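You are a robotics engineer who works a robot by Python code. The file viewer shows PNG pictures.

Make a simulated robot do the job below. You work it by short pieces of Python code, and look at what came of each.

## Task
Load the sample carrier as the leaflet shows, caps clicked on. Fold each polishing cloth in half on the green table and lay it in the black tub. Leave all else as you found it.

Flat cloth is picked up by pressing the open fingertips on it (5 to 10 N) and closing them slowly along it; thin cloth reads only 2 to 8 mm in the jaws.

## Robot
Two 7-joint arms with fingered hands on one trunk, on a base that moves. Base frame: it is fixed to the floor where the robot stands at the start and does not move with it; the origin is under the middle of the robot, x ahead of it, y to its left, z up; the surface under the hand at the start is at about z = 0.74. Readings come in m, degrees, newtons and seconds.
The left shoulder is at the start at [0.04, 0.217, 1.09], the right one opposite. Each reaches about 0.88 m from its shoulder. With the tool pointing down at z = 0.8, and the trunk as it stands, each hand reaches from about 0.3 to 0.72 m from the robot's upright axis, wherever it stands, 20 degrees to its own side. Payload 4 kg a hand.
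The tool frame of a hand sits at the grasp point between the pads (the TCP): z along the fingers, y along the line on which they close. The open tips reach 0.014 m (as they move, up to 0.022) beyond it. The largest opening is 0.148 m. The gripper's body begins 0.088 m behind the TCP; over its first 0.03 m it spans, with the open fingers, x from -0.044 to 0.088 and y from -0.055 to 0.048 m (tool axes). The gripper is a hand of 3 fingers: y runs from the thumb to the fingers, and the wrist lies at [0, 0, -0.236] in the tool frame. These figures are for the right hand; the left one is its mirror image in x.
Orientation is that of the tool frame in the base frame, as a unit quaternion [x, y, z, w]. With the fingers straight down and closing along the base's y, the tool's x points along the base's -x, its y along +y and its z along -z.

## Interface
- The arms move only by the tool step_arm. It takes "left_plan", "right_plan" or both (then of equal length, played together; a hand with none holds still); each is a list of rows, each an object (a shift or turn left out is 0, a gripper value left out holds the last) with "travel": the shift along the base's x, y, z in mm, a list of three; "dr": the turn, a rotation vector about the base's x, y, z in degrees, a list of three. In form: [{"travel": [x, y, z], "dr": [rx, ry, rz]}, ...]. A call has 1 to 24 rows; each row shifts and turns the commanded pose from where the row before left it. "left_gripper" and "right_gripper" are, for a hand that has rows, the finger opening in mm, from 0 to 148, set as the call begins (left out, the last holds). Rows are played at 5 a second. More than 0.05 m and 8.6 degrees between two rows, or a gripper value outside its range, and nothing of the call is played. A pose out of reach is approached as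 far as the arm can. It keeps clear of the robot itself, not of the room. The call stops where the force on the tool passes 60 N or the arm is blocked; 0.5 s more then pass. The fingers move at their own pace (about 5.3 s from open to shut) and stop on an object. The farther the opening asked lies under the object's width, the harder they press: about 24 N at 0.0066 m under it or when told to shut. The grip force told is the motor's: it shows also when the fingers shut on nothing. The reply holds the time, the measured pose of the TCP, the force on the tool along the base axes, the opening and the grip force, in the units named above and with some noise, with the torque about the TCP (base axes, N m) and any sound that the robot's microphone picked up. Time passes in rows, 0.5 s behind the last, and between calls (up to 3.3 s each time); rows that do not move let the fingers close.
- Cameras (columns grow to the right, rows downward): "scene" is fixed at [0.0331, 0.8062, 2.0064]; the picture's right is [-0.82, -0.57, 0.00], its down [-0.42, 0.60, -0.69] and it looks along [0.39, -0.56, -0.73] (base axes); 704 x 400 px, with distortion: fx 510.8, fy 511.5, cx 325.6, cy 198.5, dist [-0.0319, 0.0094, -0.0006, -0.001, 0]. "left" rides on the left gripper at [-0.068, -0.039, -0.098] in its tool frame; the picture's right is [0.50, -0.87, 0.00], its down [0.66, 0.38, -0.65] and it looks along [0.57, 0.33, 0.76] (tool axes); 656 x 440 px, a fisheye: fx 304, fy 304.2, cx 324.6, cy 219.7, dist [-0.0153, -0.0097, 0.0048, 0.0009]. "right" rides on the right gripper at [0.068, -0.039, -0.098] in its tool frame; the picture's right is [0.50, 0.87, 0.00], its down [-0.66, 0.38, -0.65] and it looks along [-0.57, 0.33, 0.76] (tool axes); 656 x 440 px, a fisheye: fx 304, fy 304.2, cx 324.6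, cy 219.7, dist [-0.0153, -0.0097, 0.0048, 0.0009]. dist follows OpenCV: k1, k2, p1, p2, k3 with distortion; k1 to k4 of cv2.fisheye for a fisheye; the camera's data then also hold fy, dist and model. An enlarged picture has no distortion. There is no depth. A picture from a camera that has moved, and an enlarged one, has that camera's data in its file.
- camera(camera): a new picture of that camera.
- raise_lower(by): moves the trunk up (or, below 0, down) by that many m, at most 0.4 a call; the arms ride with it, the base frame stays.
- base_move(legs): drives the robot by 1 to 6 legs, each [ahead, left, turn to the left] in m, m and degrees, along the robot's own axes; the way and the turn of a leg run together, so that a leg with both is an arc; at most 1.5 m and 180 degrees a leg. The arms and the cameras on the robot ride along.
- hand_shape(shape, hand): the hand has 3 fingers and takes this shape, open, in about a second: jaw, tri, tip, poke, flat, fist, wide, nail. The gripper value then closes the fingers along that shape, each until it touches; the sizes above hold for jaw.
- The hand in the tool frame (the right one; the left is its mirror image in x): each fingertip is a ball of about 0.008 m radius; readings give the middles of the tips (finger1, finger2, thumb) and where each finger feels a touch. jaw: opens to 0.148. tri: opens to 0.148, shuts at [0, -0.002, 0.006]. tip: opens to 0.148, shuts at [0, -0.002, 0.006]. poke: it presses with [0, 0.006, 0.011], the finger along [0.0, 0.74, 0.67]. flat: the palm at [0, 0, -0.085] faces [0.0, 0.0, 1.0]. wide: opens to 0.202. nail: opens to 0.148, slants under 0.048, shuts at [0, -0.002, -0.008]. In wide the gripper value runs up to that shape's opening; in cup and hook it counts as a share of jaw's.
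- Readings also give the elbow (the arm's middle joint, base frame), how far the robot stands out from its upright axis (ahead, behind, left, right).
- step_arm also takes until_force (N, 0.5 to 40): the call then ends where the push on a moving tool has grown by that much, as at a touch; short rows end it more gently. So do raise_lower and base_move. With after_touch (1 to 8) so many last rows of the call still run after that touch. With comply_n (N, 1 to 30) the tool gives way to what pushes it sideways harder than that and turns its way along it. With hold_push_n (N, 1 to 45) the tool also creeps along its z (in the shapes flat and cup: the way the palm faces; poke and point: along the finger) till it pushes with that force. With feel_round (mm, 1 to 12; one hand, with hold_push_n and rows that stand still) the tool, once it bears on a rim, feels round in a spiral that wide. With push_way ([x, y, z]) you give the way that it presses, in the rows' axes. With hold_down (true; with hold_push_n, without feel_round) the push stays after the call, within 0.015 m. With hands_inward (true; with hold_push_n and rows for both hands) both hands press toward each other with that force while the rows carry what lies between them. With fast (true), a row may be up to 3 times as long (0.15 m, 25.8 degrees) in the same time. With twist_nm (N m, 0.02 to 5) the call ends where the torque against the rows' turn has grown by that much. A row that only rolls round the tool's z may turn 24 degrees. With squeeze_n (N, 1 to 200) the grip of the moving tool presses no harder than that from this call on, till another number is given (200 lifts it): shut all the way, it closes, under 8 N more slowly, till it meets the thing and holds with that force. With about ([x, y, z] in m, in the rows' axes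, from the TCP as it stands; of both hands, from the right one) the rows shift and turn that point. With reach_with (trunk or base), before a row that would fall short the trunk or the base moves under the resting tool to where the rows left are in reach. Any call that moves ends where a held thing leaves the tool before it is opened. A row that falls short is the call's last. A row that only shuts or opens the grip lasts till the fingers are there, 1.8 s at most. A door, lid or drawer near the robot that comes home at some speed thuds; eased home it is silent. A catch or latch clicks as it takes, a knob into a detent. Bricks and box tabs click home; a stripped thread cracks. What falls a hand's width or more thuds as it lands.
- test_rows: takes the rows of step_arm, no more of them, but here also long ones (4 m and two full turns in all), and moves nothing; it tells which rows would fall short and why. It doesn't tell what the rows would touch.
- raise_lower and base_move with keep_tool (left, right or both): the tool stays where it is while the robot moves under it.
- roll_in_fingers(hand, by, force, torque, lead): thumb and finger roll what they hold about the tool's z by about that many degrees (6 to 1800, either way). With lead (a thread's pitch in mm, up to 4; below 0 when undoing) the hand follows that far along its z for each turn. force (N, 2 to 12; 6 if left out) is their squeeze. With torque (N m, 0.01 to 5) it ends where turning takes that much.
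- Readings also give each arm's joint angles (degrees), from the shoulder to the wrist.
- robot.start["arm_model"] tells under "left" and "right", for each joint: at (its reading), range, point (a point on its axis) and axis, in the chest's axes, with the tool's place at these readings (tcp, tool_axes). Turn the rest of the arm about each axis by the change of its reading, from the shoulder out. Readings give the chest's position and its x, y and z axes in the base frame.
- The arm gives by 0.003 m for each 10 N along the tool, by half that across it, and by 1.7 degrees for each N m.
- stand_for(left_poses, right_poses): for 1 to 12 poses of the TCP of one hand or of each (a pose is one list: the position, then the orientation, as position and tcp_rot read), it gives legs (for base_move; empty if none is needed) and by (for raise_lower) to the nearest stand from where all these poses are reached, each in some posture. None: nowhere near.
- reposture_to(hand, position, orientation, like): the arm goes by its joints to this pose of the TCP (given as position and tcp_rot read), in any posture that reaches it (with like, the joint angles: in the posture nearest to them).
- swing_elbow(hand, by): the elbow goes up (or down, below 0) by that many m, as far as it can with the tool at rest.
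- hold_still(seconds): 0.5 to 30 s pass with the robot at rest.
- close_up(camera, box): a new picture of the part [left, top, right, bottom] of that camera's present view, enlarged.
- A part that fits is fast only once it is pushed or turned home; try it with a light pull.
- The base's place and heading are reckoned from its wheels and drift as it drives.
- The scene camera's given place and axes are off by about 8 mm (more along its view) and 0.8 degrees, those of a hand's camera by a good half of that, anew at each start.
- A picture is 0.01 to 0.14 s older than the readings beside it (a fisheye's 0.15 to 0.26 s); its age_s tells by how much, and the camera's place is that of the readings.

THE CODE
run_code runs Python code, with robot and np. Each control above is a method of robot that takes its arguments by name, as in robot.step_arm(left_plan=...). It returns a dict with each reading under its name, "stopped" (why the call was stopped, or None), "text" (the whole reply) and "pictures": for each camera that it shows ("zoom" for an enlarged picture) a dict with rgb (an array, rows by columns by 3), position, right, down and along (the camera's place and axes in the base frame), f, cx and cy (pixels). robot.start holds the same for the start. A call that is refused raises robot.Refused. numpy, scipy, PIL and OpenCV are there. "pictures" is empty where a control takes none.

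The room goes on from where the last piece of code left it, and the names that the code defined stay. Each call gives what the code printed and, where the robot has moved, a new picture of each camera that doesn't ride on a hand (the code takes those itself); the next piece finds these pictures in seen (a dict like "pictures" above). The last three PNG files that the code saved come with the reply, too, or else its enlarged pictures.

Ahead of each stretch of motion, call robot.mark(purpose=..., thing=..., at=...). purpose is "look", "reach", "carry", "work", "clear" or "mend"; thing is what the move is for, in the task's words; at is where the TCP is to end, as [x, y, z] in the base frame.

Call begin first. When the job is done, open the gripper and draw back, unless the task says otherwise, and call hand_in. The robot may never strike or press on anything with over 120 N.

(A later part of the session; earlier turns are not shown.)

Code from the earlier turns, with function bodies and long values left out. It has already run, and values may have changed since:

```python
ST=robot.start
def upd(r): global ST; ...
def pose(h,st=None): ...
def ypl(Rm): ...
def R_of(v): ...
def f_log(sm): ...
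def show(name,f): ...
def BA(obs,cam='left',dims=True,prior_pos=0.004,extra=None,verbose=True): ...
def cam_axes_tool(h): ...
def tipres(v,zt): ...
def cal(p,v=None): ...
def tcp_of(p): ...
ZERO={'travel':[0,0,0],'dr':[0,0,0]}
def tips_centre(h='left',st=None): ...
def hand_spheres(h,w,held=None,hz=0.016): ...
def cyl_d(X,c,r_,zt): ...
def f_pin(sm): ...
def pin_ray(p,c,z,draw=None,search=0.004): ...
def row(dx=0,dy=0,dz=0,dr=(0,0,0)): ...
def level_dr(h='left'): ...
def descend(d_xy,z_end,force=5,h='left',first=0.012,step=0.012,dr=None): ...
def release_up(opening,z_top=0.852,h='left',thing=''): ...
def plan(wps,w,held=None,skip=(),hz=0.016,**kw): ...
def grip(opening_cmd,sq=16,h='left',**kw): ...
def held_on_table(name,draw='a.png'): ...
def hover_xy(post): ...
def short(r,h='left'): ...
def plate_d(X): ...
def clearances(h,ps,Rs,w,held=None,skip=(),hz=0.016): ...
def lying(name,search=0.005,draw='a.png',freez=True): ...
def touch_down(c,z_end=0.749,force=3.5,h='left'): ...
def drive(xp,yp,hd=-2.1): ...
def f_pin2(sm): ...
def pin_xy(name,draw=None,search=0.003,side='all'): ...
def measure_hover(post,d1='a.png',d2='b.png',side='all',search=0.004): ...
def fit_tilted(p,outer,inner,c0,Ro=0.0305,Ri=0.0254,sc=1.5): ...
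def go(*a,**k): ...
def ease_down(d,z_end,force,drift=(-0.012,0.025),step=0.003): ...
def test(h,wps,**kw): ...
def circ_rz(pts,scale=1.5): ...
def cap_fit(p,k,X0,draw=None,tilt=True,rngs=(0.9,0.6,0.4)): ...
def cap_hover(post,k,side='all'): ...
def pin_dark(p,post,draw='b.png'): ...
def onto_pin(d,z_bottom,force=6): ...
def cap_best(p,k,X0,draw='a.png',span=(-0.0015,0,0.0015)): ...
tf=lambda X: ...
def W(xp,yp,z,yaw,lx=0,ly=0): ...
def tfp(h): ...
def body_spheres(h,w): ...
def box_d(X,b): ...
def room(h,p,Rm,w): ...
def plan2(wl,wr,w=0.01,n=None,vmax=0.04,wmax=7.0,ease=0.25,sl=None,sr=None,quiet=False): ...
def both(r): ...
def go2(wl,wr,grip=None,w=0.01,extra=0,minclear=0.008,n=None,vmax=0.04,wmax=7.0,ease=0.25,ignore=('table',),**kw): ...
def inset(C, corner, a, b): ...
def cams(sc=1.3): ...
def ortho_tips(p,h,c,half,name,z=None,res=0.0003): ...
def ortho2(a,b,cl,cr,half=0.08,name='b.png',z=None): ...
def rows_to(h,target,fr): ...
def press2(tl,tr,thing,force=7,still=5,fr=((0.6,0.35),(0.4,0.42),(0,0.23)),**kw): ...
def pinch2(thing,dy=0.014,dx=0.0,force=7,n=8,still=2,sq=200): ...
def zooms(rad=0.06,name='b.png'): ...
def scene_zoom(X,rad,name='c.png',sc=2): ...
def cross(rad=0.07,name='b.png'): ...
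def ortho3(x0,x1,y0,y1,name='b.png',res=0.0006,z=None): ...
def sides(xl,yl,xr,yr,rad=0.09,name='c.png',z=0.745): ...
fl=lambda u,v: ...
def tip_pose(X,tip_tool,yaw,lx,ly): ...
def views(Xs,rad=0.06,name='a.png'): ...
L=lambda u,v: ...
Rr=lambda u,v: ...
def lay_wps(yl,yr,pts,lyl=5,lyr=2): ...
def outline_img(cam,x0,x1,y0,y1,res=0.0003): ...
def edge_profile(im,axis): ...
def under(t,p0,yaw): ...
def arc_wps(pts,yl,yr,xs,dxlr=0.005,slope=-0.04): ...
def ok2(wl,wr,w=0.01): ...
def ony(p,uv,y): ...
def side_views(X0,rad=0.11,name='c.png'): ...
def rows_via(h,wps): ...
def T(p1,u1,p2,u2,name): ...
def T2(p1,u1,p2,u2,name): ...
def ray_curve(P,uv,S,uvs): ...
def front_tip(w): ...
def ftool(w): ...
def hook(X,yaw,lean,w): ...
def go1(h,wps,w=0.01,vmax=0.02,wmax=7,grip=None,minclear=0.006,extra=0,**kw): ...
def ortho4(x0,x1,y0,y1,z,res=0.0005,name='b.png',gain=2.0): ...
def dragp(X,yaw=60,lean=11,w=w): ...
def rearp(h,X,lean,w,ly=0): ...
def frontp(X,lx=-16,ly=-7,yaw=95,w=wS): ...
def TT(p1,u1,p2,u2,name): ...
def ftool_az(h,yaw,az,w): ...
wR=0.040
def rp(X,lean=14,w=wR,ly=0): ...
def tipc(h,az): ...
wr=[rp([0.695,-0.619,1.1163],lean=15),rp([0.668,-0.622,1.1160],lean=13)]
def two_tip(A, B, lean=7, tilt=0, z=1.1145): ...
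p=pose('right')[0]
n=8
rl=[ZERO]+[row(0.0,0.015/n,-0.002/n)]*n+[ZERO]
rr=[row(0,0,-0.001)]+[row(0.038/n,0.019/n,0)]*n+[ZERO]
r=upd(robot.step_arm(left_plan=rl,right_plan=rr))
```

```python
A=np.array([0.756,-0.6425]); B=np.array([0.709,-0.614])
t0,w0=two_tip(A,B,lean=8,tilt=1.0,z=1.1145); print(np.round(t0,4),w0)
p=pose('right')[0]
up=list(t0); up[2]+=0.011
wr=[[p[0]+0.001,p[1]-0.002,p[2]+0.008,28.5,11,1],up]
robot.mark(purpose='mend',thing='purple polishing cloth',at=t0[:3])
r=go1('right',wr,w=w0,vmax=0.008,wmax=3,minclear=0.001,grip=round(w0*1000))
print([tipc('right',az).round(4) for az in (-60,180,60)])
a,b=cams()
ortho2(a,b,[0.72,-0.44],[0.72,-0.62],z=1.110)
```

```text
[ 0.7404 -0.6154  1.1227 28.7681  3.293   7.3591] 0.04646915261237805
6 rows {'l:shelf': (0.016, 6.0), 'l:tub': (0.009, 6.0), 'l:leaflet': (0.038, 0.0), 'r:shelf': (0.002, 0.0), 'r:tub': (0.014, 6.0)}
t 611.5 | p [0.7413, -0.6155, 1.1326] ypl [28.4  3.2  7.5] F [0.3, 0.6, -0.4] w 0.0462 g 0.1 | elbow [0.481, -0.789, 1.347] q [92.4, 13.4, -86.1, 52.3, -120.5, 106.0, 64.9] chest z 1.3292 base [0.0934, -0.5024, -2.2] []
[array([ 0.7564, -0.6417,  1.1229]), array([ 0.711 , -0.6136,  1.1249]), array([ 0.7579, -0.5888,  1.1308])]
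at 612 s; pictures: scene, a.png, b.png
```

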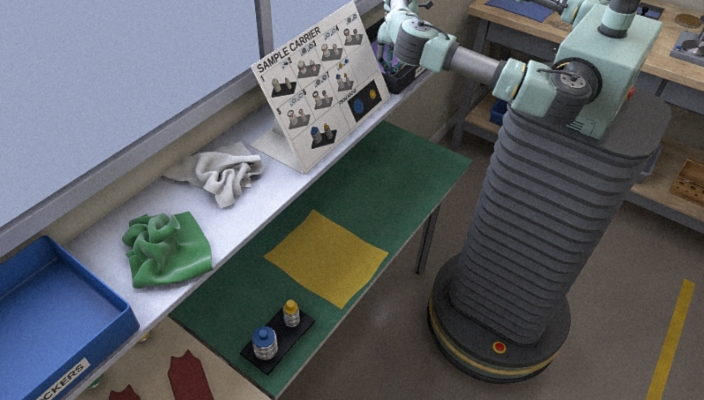

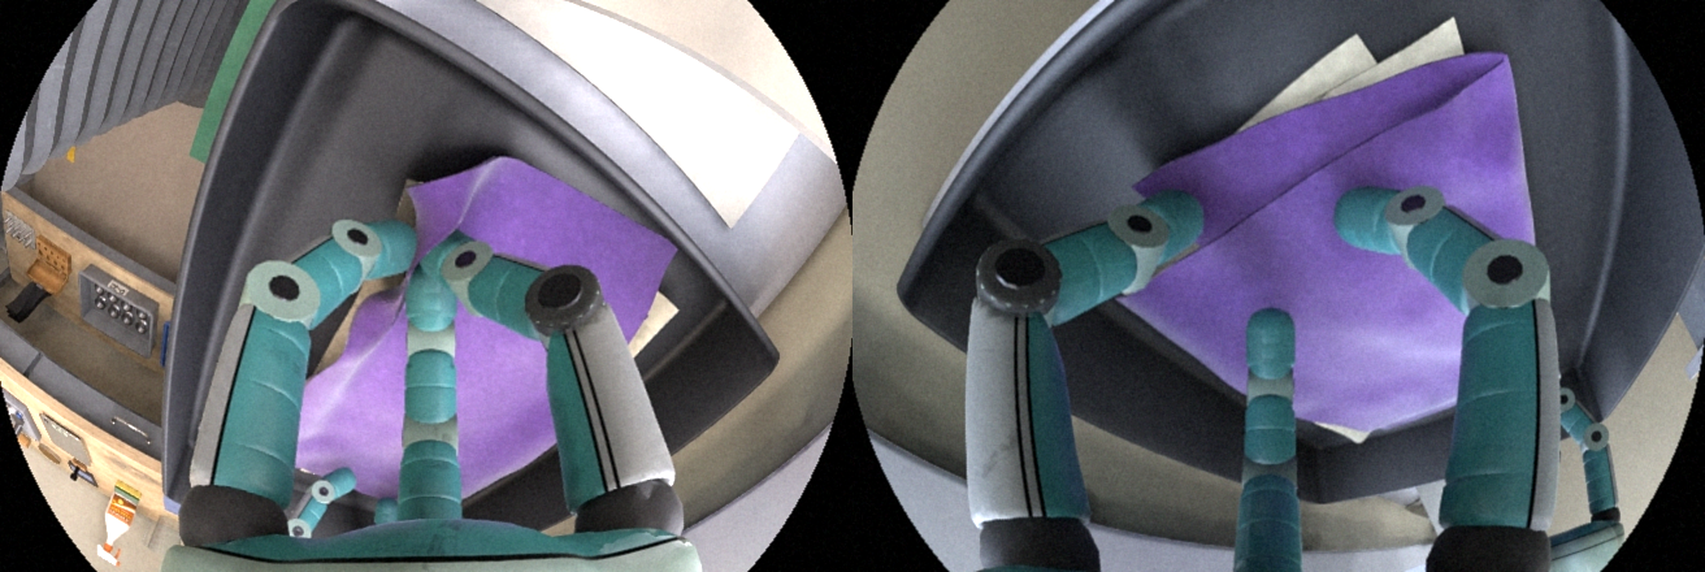

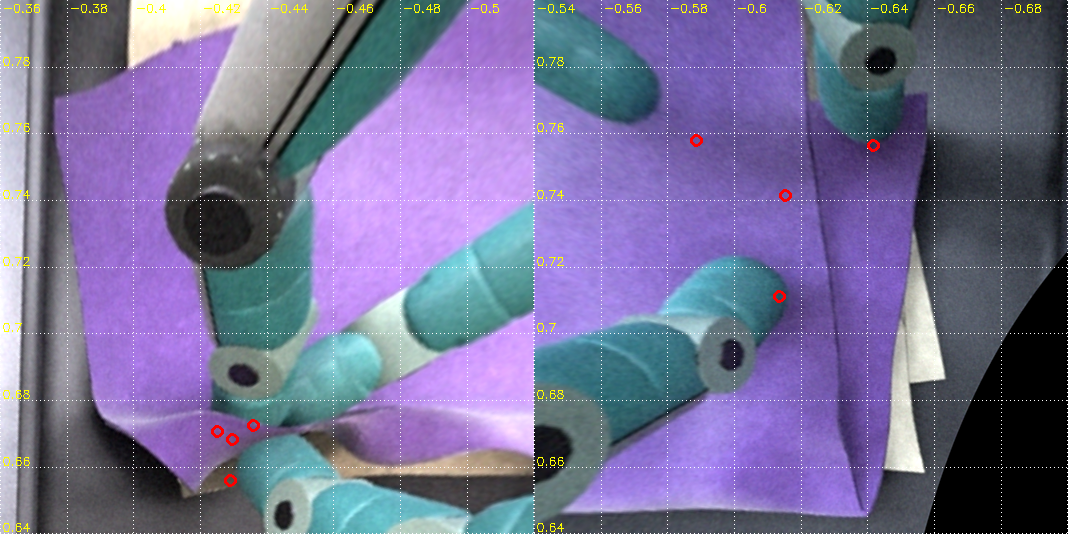

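```python
t0,w0=two_tip(A,B,lean=8,tilt=0.3,z=1.1155)
robot.mark(purpose='mend',thing='purple polishing cloth',at=t0[:3])
rows=rows_to('right',t0,((0.6,0.55),(0.4,0.45)))+[ZERO]*4
r=upd(robot.step_arm(right_plan=rows,hold_push_n=5)); short(r,'right')
print([tipc('right',az).round(4) for az in (-60,180,60)], r['right_torque'])
zc=(tipc('right',-60)[2]+tipc('right',180)[2])/2
B1=np.array([0.684,-0.616]); wps=[]
for f in np.linspace(0,1,6)[1:]:
    t_,w_=two_tip(A,B+(B1-B)*f,lean=8-1.5*f,tilt=0.3,z=zc); wps.append(t_)
print(np.round(wps[-1],4),w_)
robot.mark(purpose='mend',thing='purple polishing cloth',at=wps[-1][:3])
r=upd(robot.step_arm(right_plan=rows_via('right',wps)+[ZERO],right_gripper=round(w_*1000),hold_push_n=5)); short(r,'right')
print([tipc('right',az).round(4) for az in (-50,190,70)], r['right_torque'])
a,b=cams()
pa,pb,pc=ortho3(0.60,0.86,-0.72,-0.36,z=1.110,res=0.0006)
```

```text
t 614.2 | p [0.7401, -0.6152, 1.1242] ypl [28.9  3.9  7. ] F [-0.5, -0.4, 6.3] w 0.0444 g 0.0 | elbow [0.481, -0.791, 1.342] q [91.5, 13.7, -86.2, 53.8, -121.2, 104.7, 66.1] chest z 1.3293 base [0.0934, -0.5024, -2.2] []
[array([ 0.7547, -0.6412,  1.1157]), array([ 0.7091, -0.6134,  1.1165]), array([ 0.7566, -0.5884,  1.1224])] [-0.22, 0.09, -0.02]
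[ 0.7275 -0.609   1.1246 39.7936  1.9636  6.2036] 0.07159081968992793
t 616.2 | p [0.7263, -0.6087, 1.1241] ypl [39.6  1.6  6.1] F [0.0, 0.5, 4.7] w 0.0729 g 0.0 | elbow [0.481, -0.788, 1.347] q [92.5, 13.4, -88.4, 55.3, -119.6, 106.4, 56.6] chest z 1.3293 base [0.0934, -0.5024, -2.2] []
[array([ 0.7543, -0.6417,  1.115 ]), array([ 0.681 , -0.6152,  1.1163]), array([ 0.7412, -0.5681,  1.123 ])] [-0.06, 0.3, -0.03]
at 619 s; pictures: scene, a.png, b.png
```

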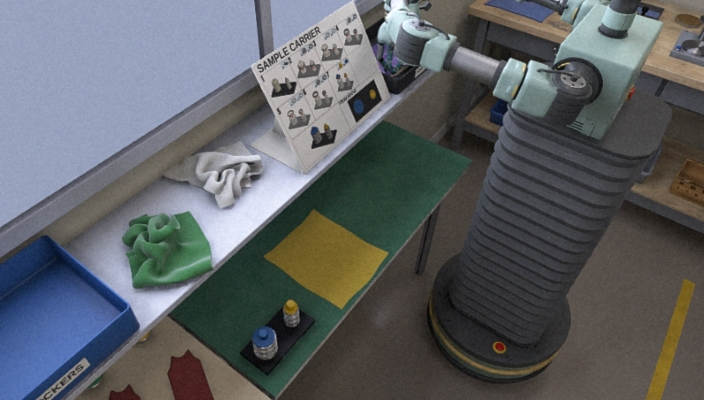

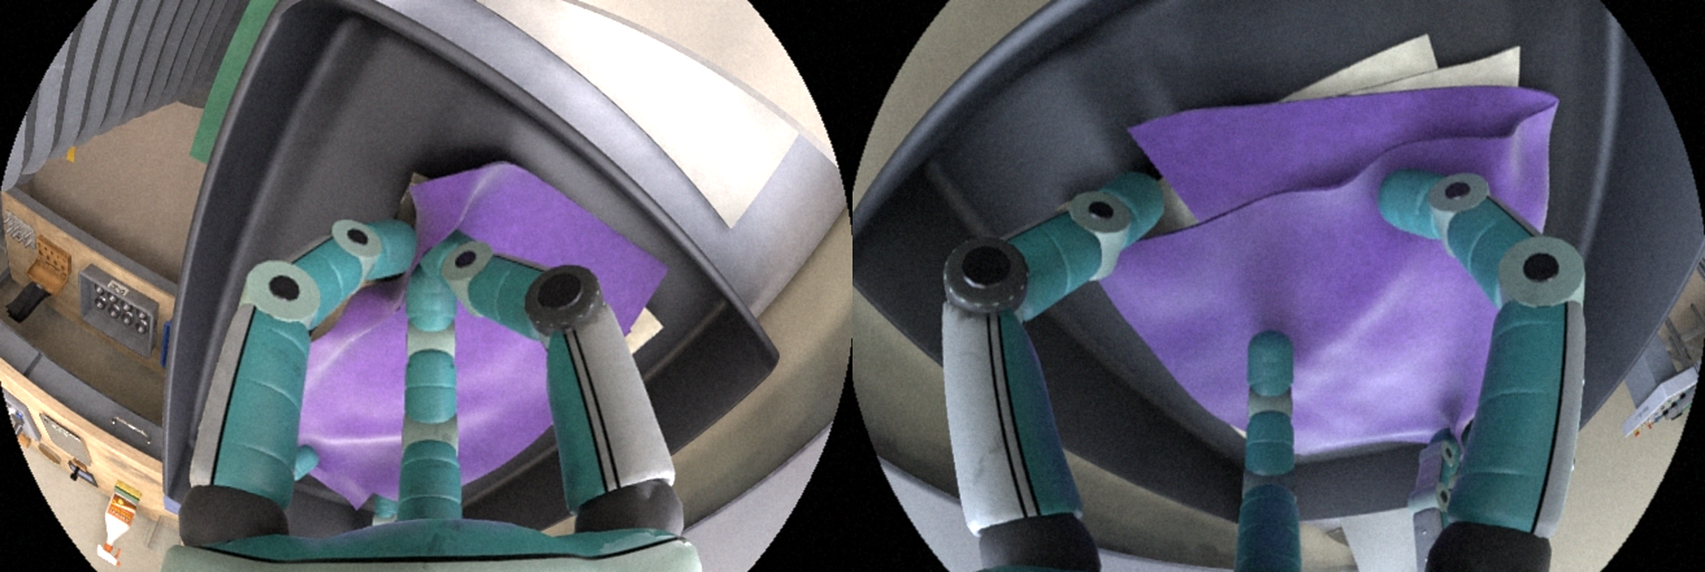

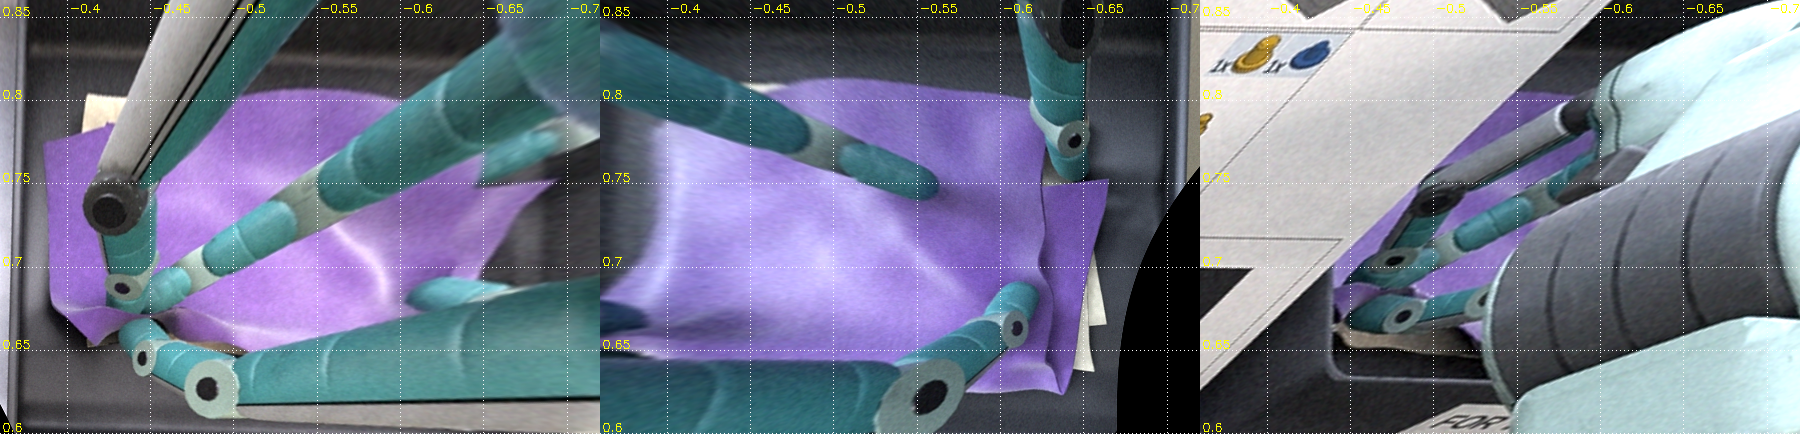

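```python
A=np.array([0.754,-0.642]); B=np.array([0.707,-0.613])
Bn=tipc('right',190); An=tipc('right',-50)
wps=[]
for f in np.linspace(0,1,6)[1:]:
    tl=-4.5*min(1,f*2.5)
    t_,w_=two_tip(A,Bn[:2]+(B-Bn[:2])*f,lean=7+f,tilt=tl,z=1.116)
    # keep the rear tip at its height
    tB=np.array(t_[:3])+R_of(t_[3:])@ftool_az('right',t_[3],t_[3]+150,w_); t_[2]+=1.1162-tB[2]; wps.append(t_)
t0,w0=two_tip(A,B,lean=8,tilt=1.5,z=1.1235)
robot.mark(purpose='mend',thing='purple polishing cloth',at=t0[:3])
r=upd(robot.step_arm(right_plan=rows_via('right',wps+[wps[-1],t0])+[ZERO]*2,right_gripper=round(w0*1000))); short(r,'right')
print([tipc('right',az).round(4) for az in (-60,180,60)], r['right_torque'],r['right_mean force'])
TQ0=np.array(r['right_torque']); F0=np.array(r['right_mean force'])
a,b=cams()
ortho2(a,b,[0.72,-0.44],[0.72,-0.62],z=1.110)
```

```text
t 620.4 | p [0.7363, -0.6128, 1.1248] ypl [31.8  8.2  4.8] F [0.4, 0.9, 0.7] w 0.0455 g 0.1 | elbow [0.477, -0.807, 1.342] q [91.7, 16.3, -86.7, 63.2, -124.6, 102.1, 71.4] chest z 1.3292 base [0.0934, -0.5024, -2.2] ['stopped in row 5 (right hand): the held thing left the tool; the commanded pose is now the measured one']
Traceback (most recent call last):
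  File "code260", line 12, in <module>
    print([tipc('right',az).round(4) for az in (-60,180,60)], r['right_torque'],r['right_mean force'])
                                                                                ~^^^^^^^^^^^^^^^^^^^^
KeyError: 'right_mean force'
at 621 s; pictures: scene
```

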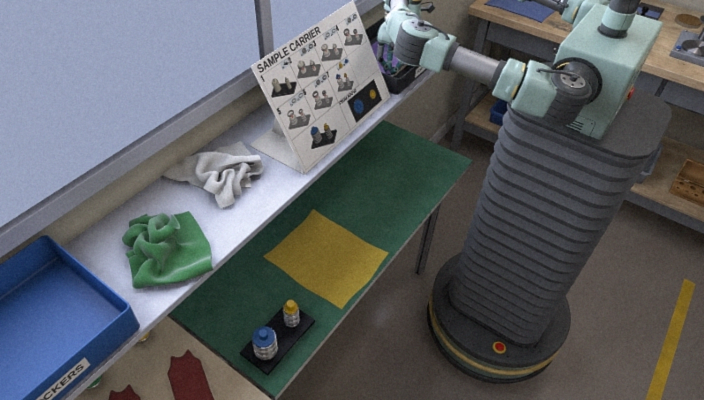

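```python
print([tipc('right',az).round(4) for az in (-60,180,60)], r['right_torque']); both(ST)
a,b=cams()
ortho2(a,b,[0.72,-0.44],[0.72,-0.62],z=1.110)
```

```text
[array([ 0.7524, -0.637 ,  1.1205]), array([ 0.7108, -0.6136,  1.1166]), array([ 0.7491, -0.5891,  1.123 ])] [-0.15, 0.02, -0.03]
t 620.4 | p [0.6685, -0.4295, 1.1387] ypl [150.1  -2.8   5.1] F [-0.2, 0.5, 0.7] w 0.0 g 14.2 | elbow [0.496, -0.233, 1.375] q [97.6, 15.3, -95.0, 70.9, -122.2, 117.1, 78.0] chest z 1.3292 base [0.0934, -0.5024, -2.2] ['stopped in row 5 (right hand): the held thing left the tool; the commanded pose is now the measured one']
t 620.4 | p [0.7363, -0.6128, 1.1248] ypl [31.8  8.2  4.8] F [0.4, 0.9, 0.7] w 0.0455 g 0.1 | elbow [0.477, -0.807, 1.342] q [91.7, 16.3, -86.7, 63.2, -124.6, 102.1, 71.4] chest z 1.3292 base [0.0934, -0.5024, -2.2] ['stopped in row 5 (right hand): the held thing left the tool; the commanded pose is now the measured one']
at 625 s; pictures: a.png, b.png
```

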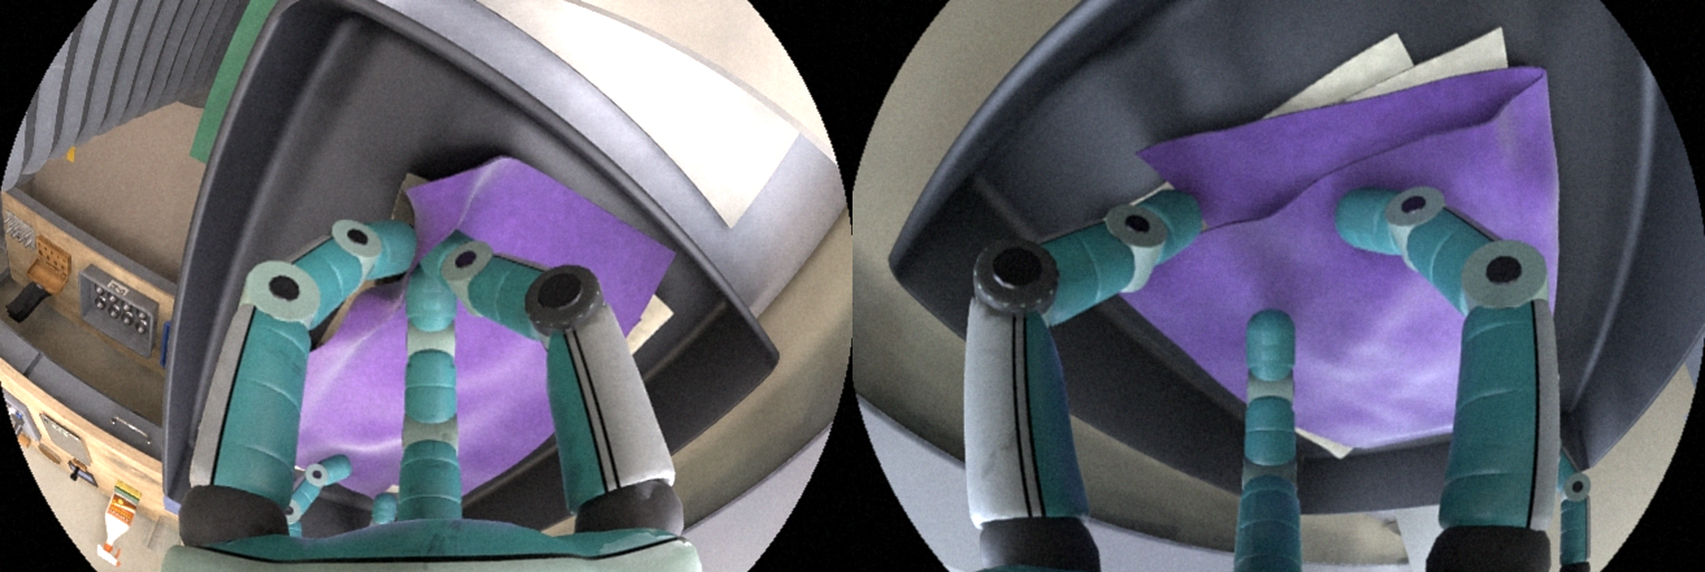

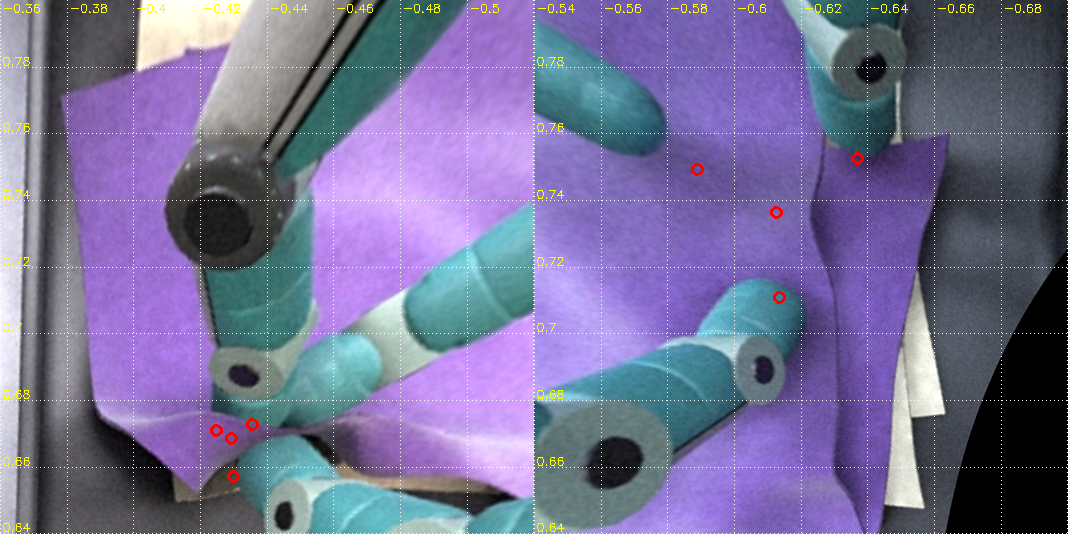

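```python
A=np.array([0.7425,-0.6425]); B=np.array([0.700,-0.612])
tu,w0=two_tip(A,B,lean=8,tilt=1.5,z=1.1235); t0,w0=two_tip(A,B,lean=8,tilt=1.5,z=1.1165)
print(np.round(t0,4),w0,{k:round(v,3) for k,v in room('right',np.array(t0[:3]),R_of(t0[3:]),w0)[0].items() if v<0.03})
p=pose('right')[0]; o=ypl(pose('right')[1])
mid=[p[0]-0.001,p[1],p[2]+0.006,*(0.7*o+0.3*np.array(tu[3:]))]
robot.mark(purpose='mend',thing='purple polishing cloth',at=t0[:3])
r=upd(robot.step_arm(right_plan=rows_via('right',[mid,tu])+[ZERO]*2,right_gripper=round(w0*1000))); short(r,'right')
TQ0=np.array(r['right_torque']); F0=np.array(r['right_contact_force']); print(TQ0,F0)
def share(r):
    p=pose('right')[0]; yaw=ypl(pose('right')[1])[0]; a_=tipc('right',yaw-90); b_=tipc('right',yaw+150)
    F=np.array(r['right_contact_force'])-F0; tq=np.array(r['right_torque'])-TQ0
    c=p[:2]+np.array([-tq[1],tq[0]])/max(F[2],0.5); s=(c-b_[:2])@(a_-b_)[:2]/np.sum((a_-b_)[:2]**2)
    print('A',a_.round(4),'B',b_.round(4),'F',F.round(1),'tq',tq.round(2),'share on A %.2f'%s)
r=upd(robot.step_arm(right_plan=rows_to('right',t0,((0.6,0.6),(0.4,0.4)))+[ZERO]*4,hold_push_n=5)); short(r,'right'); share(r)
a,b=cams()
ortho2(a,b,[0.72,-0.44],[0.72,-0.62],z=1.110)
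```

```text
[ 0.7298 -0.6157  1.1246 24.335   3.4457  7.3741] 0.04340419411486818 {'shelf': np.float64(0.002), 'tub': np.float64(0.006)}
t 625.9 | p [0.7295, -0.6161, 1.1317] ypl [24.3  3.7  7.3] F [0.5, 0.2, -0.3] w 0.044 g 0.2 | elbow [0.478, -0.804, 1.345] q [92.0, 15.8, -85.6, 58.8, -121.6, 105.8, 73.2] chest z 1.3292 base [0.0934, -0.5024, -2.2] []
[-0.03  0.08 -0.02] [ 0.5  0.2 -0.3]
t 627.5 | p [0.7298, -0.6151, 1.1243] ypl [24.2  3.6  7.5] F [0.4, 0.5, 6.0] w 0.044 g 0.0 | elbow [0.478, -0.802, 1.34] q [91.2, 15.5, -85.6, 58.0, -121.6, 105.2, 73.1] chest z 1.3293 base [0.0934, -0.5024, -2.2] []
A [ 0.7415 -0.6408  1.1157] B [ 0.7002 -0.612   1.1168] F [-0.1  0.3  6.3] tq [-0.26 -0.03  0.01] share on A 1.06
at 628 s; pictures: scene, a.png, b.png
```

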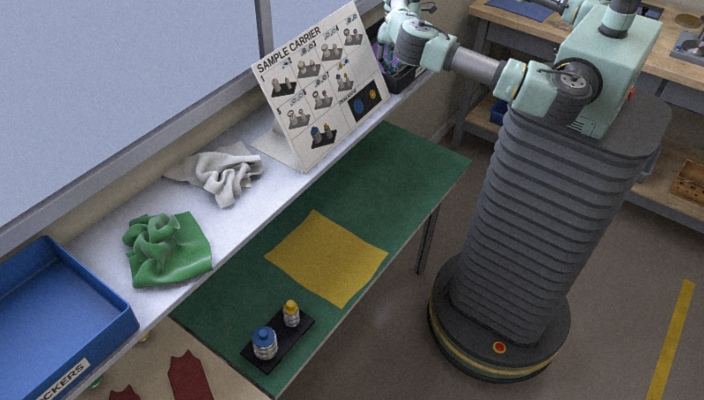

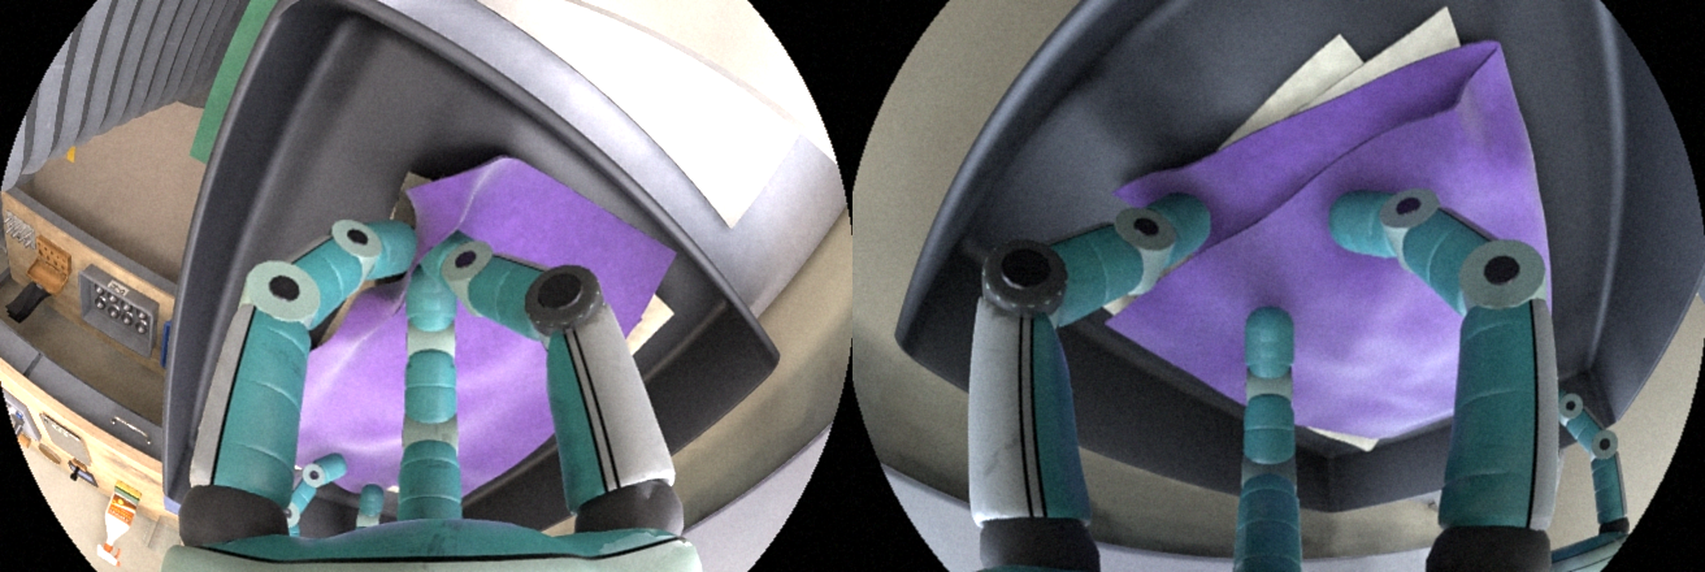

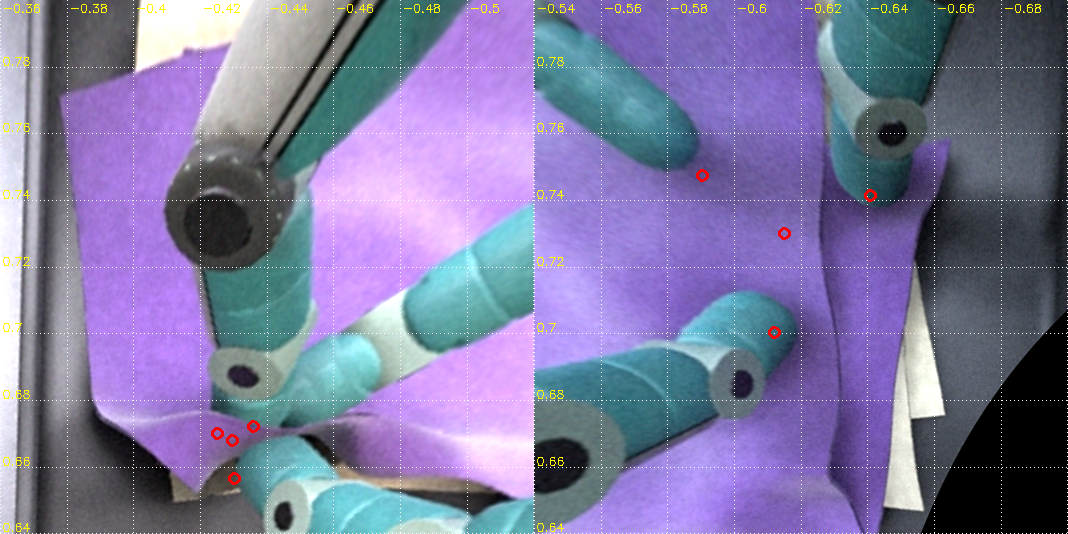

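```python
def spread(B0,B1,tilt,n=5,force=5.5,lean0=8,lean1=7):
    yaw=ypl(pose('right')[1])[0]; a_=tipc('right',yaw-90); b_=tipc('right',yaw+150); wps=[]
    p,Rm=pose('right'); w_now=ST['right_width']; zA=(p+Rm@ftool_az('right',yaw,yaw-90,w_now))[2]
    for f in np.linspace(0,1,n+1)[1:]:
        t_,w_=two_tip(A,B0+(B1-B0)*f,lean=lean0+(lean1-lean0)*f,tilt=tilt,z=1.116)
        tA=np.array(t_[:3])+R_of(t_[3:])@ftool_az('right',t_[3],t_[3]-90,w_); t_[2]+=zA-tA[2]; wps.append(t_)
    print(np.round(wps[-1],4),w_,{k:round(v,3) for k,v in room('right',np.array(t_[:3]),R_of(t_[3:]),w_)[0].items() if v<0.03})
    robot.mark(purpose='mend',thing='purple polishing cloth',at=wps[-1][:3])
    r=upd(robot.step_arm(right_plan=rows_via('right',wps)+[ZERO],right_gripper=round(w_*1000),hold_push_n=force)); short(r,'right'); share(r)
B1=np.array([0.680,-0.614])
spread(B,B1,1.4,n=4)
a,b=cams()
pa,pb,pc=ortho3(0.60,0.86,-0.72,-0.36,z=1.110,res=0.0006)
```

```text
[ 0.7194 -0.6109  1.1247 35.487   1.6305  6.9499] 0.062317925674675395 {'shelf': np.float64(0.002), 'tub': np.float64(0.018)}
t 630.3 | p [0.7193, -0.6108, 1.1231] ypl [35.6  1.1  6.7] F [0.9, 0.7, 1.3] w 0.0411 g 2.2 | elbow [0.479, -0.798, 1.345] q [92.1, 15.0, -87.8, 58.2, -119.4, 106.6, 61.7] chest z 1.3293 base [0.0934, -0.5024, -2.2] []
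A [ 0.735  -0.6321  1.1175] B [ 0.6993 -0.6124  1.1192] F [0.4 0.5 1.6] tq [-0.12  0.    0.04] share on A 1.30
at 633 s; pictures: scene, a.png, b.png
```

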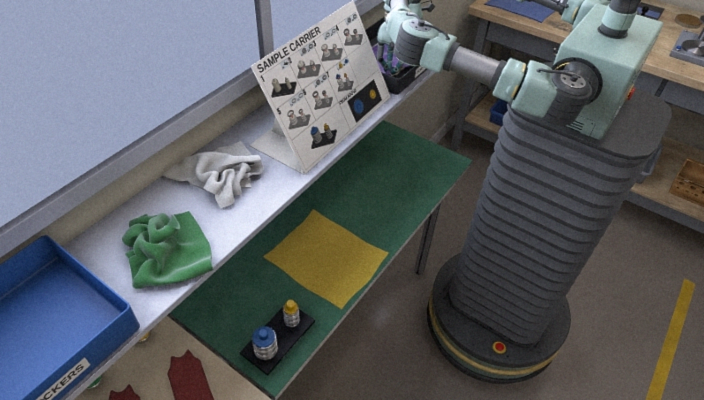

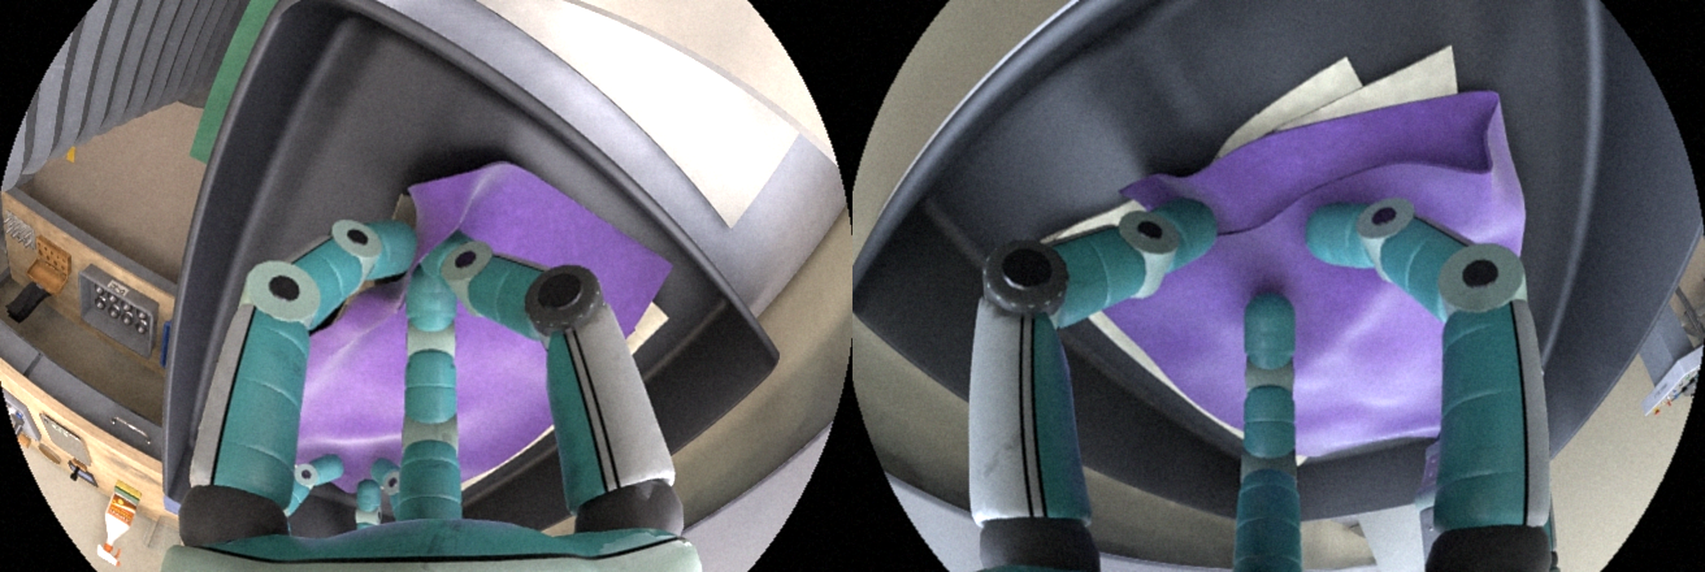

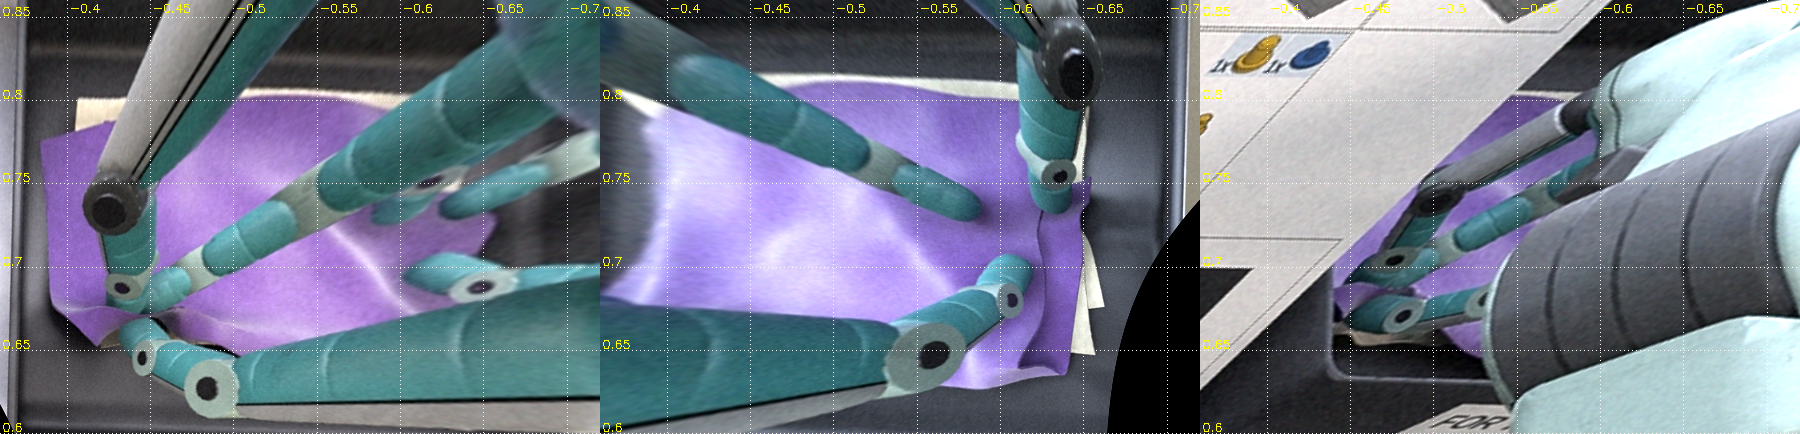

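```python
print(r['text'] if False else ST['text'])
r=upd(robot.hold_still(seconds=0.5)); short(r,'right'); print(r['right_fingertips'])
a,b=cams()
```

```text
clock: 630.3
left_position: [0.668, -0.4297, 1.1391]
left_tcp_rot: [0.965, -0.258, -0.034, -0.038]
left_contact_force: [0.0, 0.9, 0.2]
left_torque: [-0.15, 0.0, -0.01]
left_width: 0.0
left_grip_force: 14.1
left_shape: jaw
left_fingertips: [[-0.0091, 0.0064, 0.0068], [0.0073, 0.0037, 0.006], [0.0002, -0.0047, 0.0065]]
left_joint angles: [97.6, 15.3, -95.0, 70.9, -122.2, 117.1, 78.1]
left_elbow: [0.496, -0.233, 1.375]
right_position: [0.7193, -0.6108, 1.1231]
right_tcp_rot: [-0.305, 0.95, 0.053, 0.027]
right_contact_force: [0.9, 0.7, 1.3]
right_torque: [-0.15, 0.08, 0.02]
right_width: 0.0411
right_grip_force: 2.2
right_shape: jaw
right_fingertips: [[0.0175, 0.0101, 0.0033], [-0.018, 0.0102, 0.0045], [0.0, -0.0269, 0.0034]]
right_joint angles: [92.1, 15.0, -87.8, 58.2, -119.4, 106.6, 61.7]
right_elbow: [0.479, -0.798, 1.345]
right joints allow a turn about the tool's z of: [130.0, -230.0]
trunk travel left (down, up): [-0.5, 0.005]
robot x, y, heading: [0.0934, -0.5024, -2.2]
stands out: [0.68, 0.28, 0.35, 0.35]
chest position: [0.0965, -0.5028, 1.3293]
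chest axes: [[0.9993, -0.0359, -0.0056], [0.0359, 0.9994, 0.0], [0.0055, -0.0002, 1.0]]
t 637.2 | p [0.7196, -0.611, 1.1234] ypl [35.6  1.1  6.7] F [0.2, 0.8, 3.5] w 0.0385 g 0.4 | elbow [0.479, -0.798, 1.345] q [92.1, 14.9, -87.8, 57.9, -119.3, 106.6, 61.6] chest z 1.3293 base [0.0934, -0.5024, -2.2] []
[[0.0197, 0.0119, 0.0052], [-0.0225, 0.0116, 0.0058], [-0.0013, -0.0272, 0.0053]]
at 638 s; pictures: scene, a.png
```

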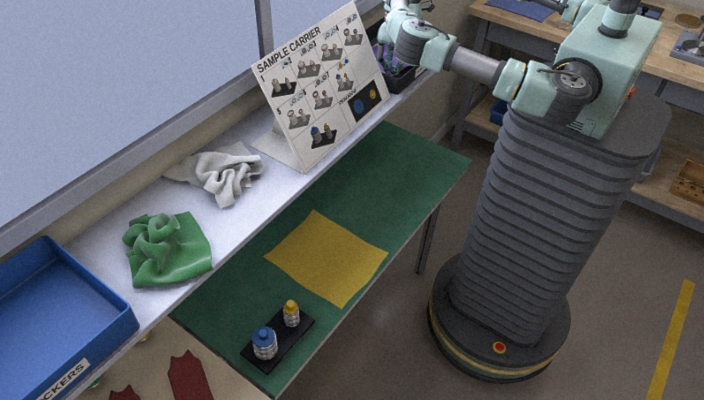

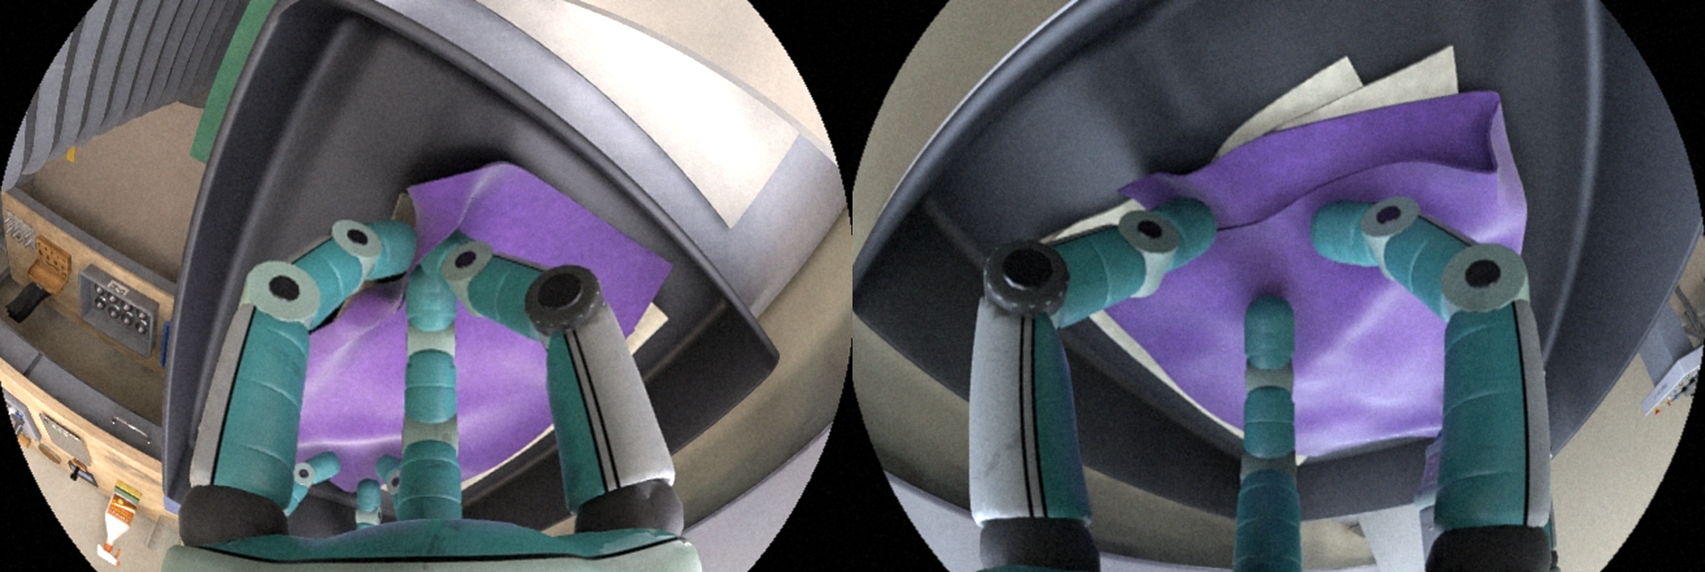

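```python
p=pose('right')[0]
robot.mark(purpose='mend',thing='purple polishing cloth',at=[p[0],p[1],p[2]+0.014])
r=upd(robot.step_arm(right_plan=[row(0,0,0.005),row(0,0,0.006),row(0,0,0.003),ZERO])); short(r,'right'); print(r['right_fingertips'],r['right_torque'])
a,b=cams()
pa,pb,pc=ortho3(0.60,0.86,-0.72,-0.36,z=1.112,res=0.0006)
```

```text
t 639.8 | p [0.7196, -0.6107, 1.1358] ypl [35.6  1.1  6.8] F [0.4, 0.2, -0.1] w 0.0629 g 0.1 | elbow [0.479, -0.798, 1.353] q [93.5, 14.8, -87.9, 57.8, -118.9, 107.8, 61.0] chest z 1.3292 base [0.0934, -0.5024, -2.2] []
[[0.0338, 0.0192, 0.0063], [-0.0329, 0.018, 0.0072], [0.0, -0.039, 0.0061]] [-0.02, 0.06, -0.03]
at 641 s; pictures: scene, a.png, b.png
```

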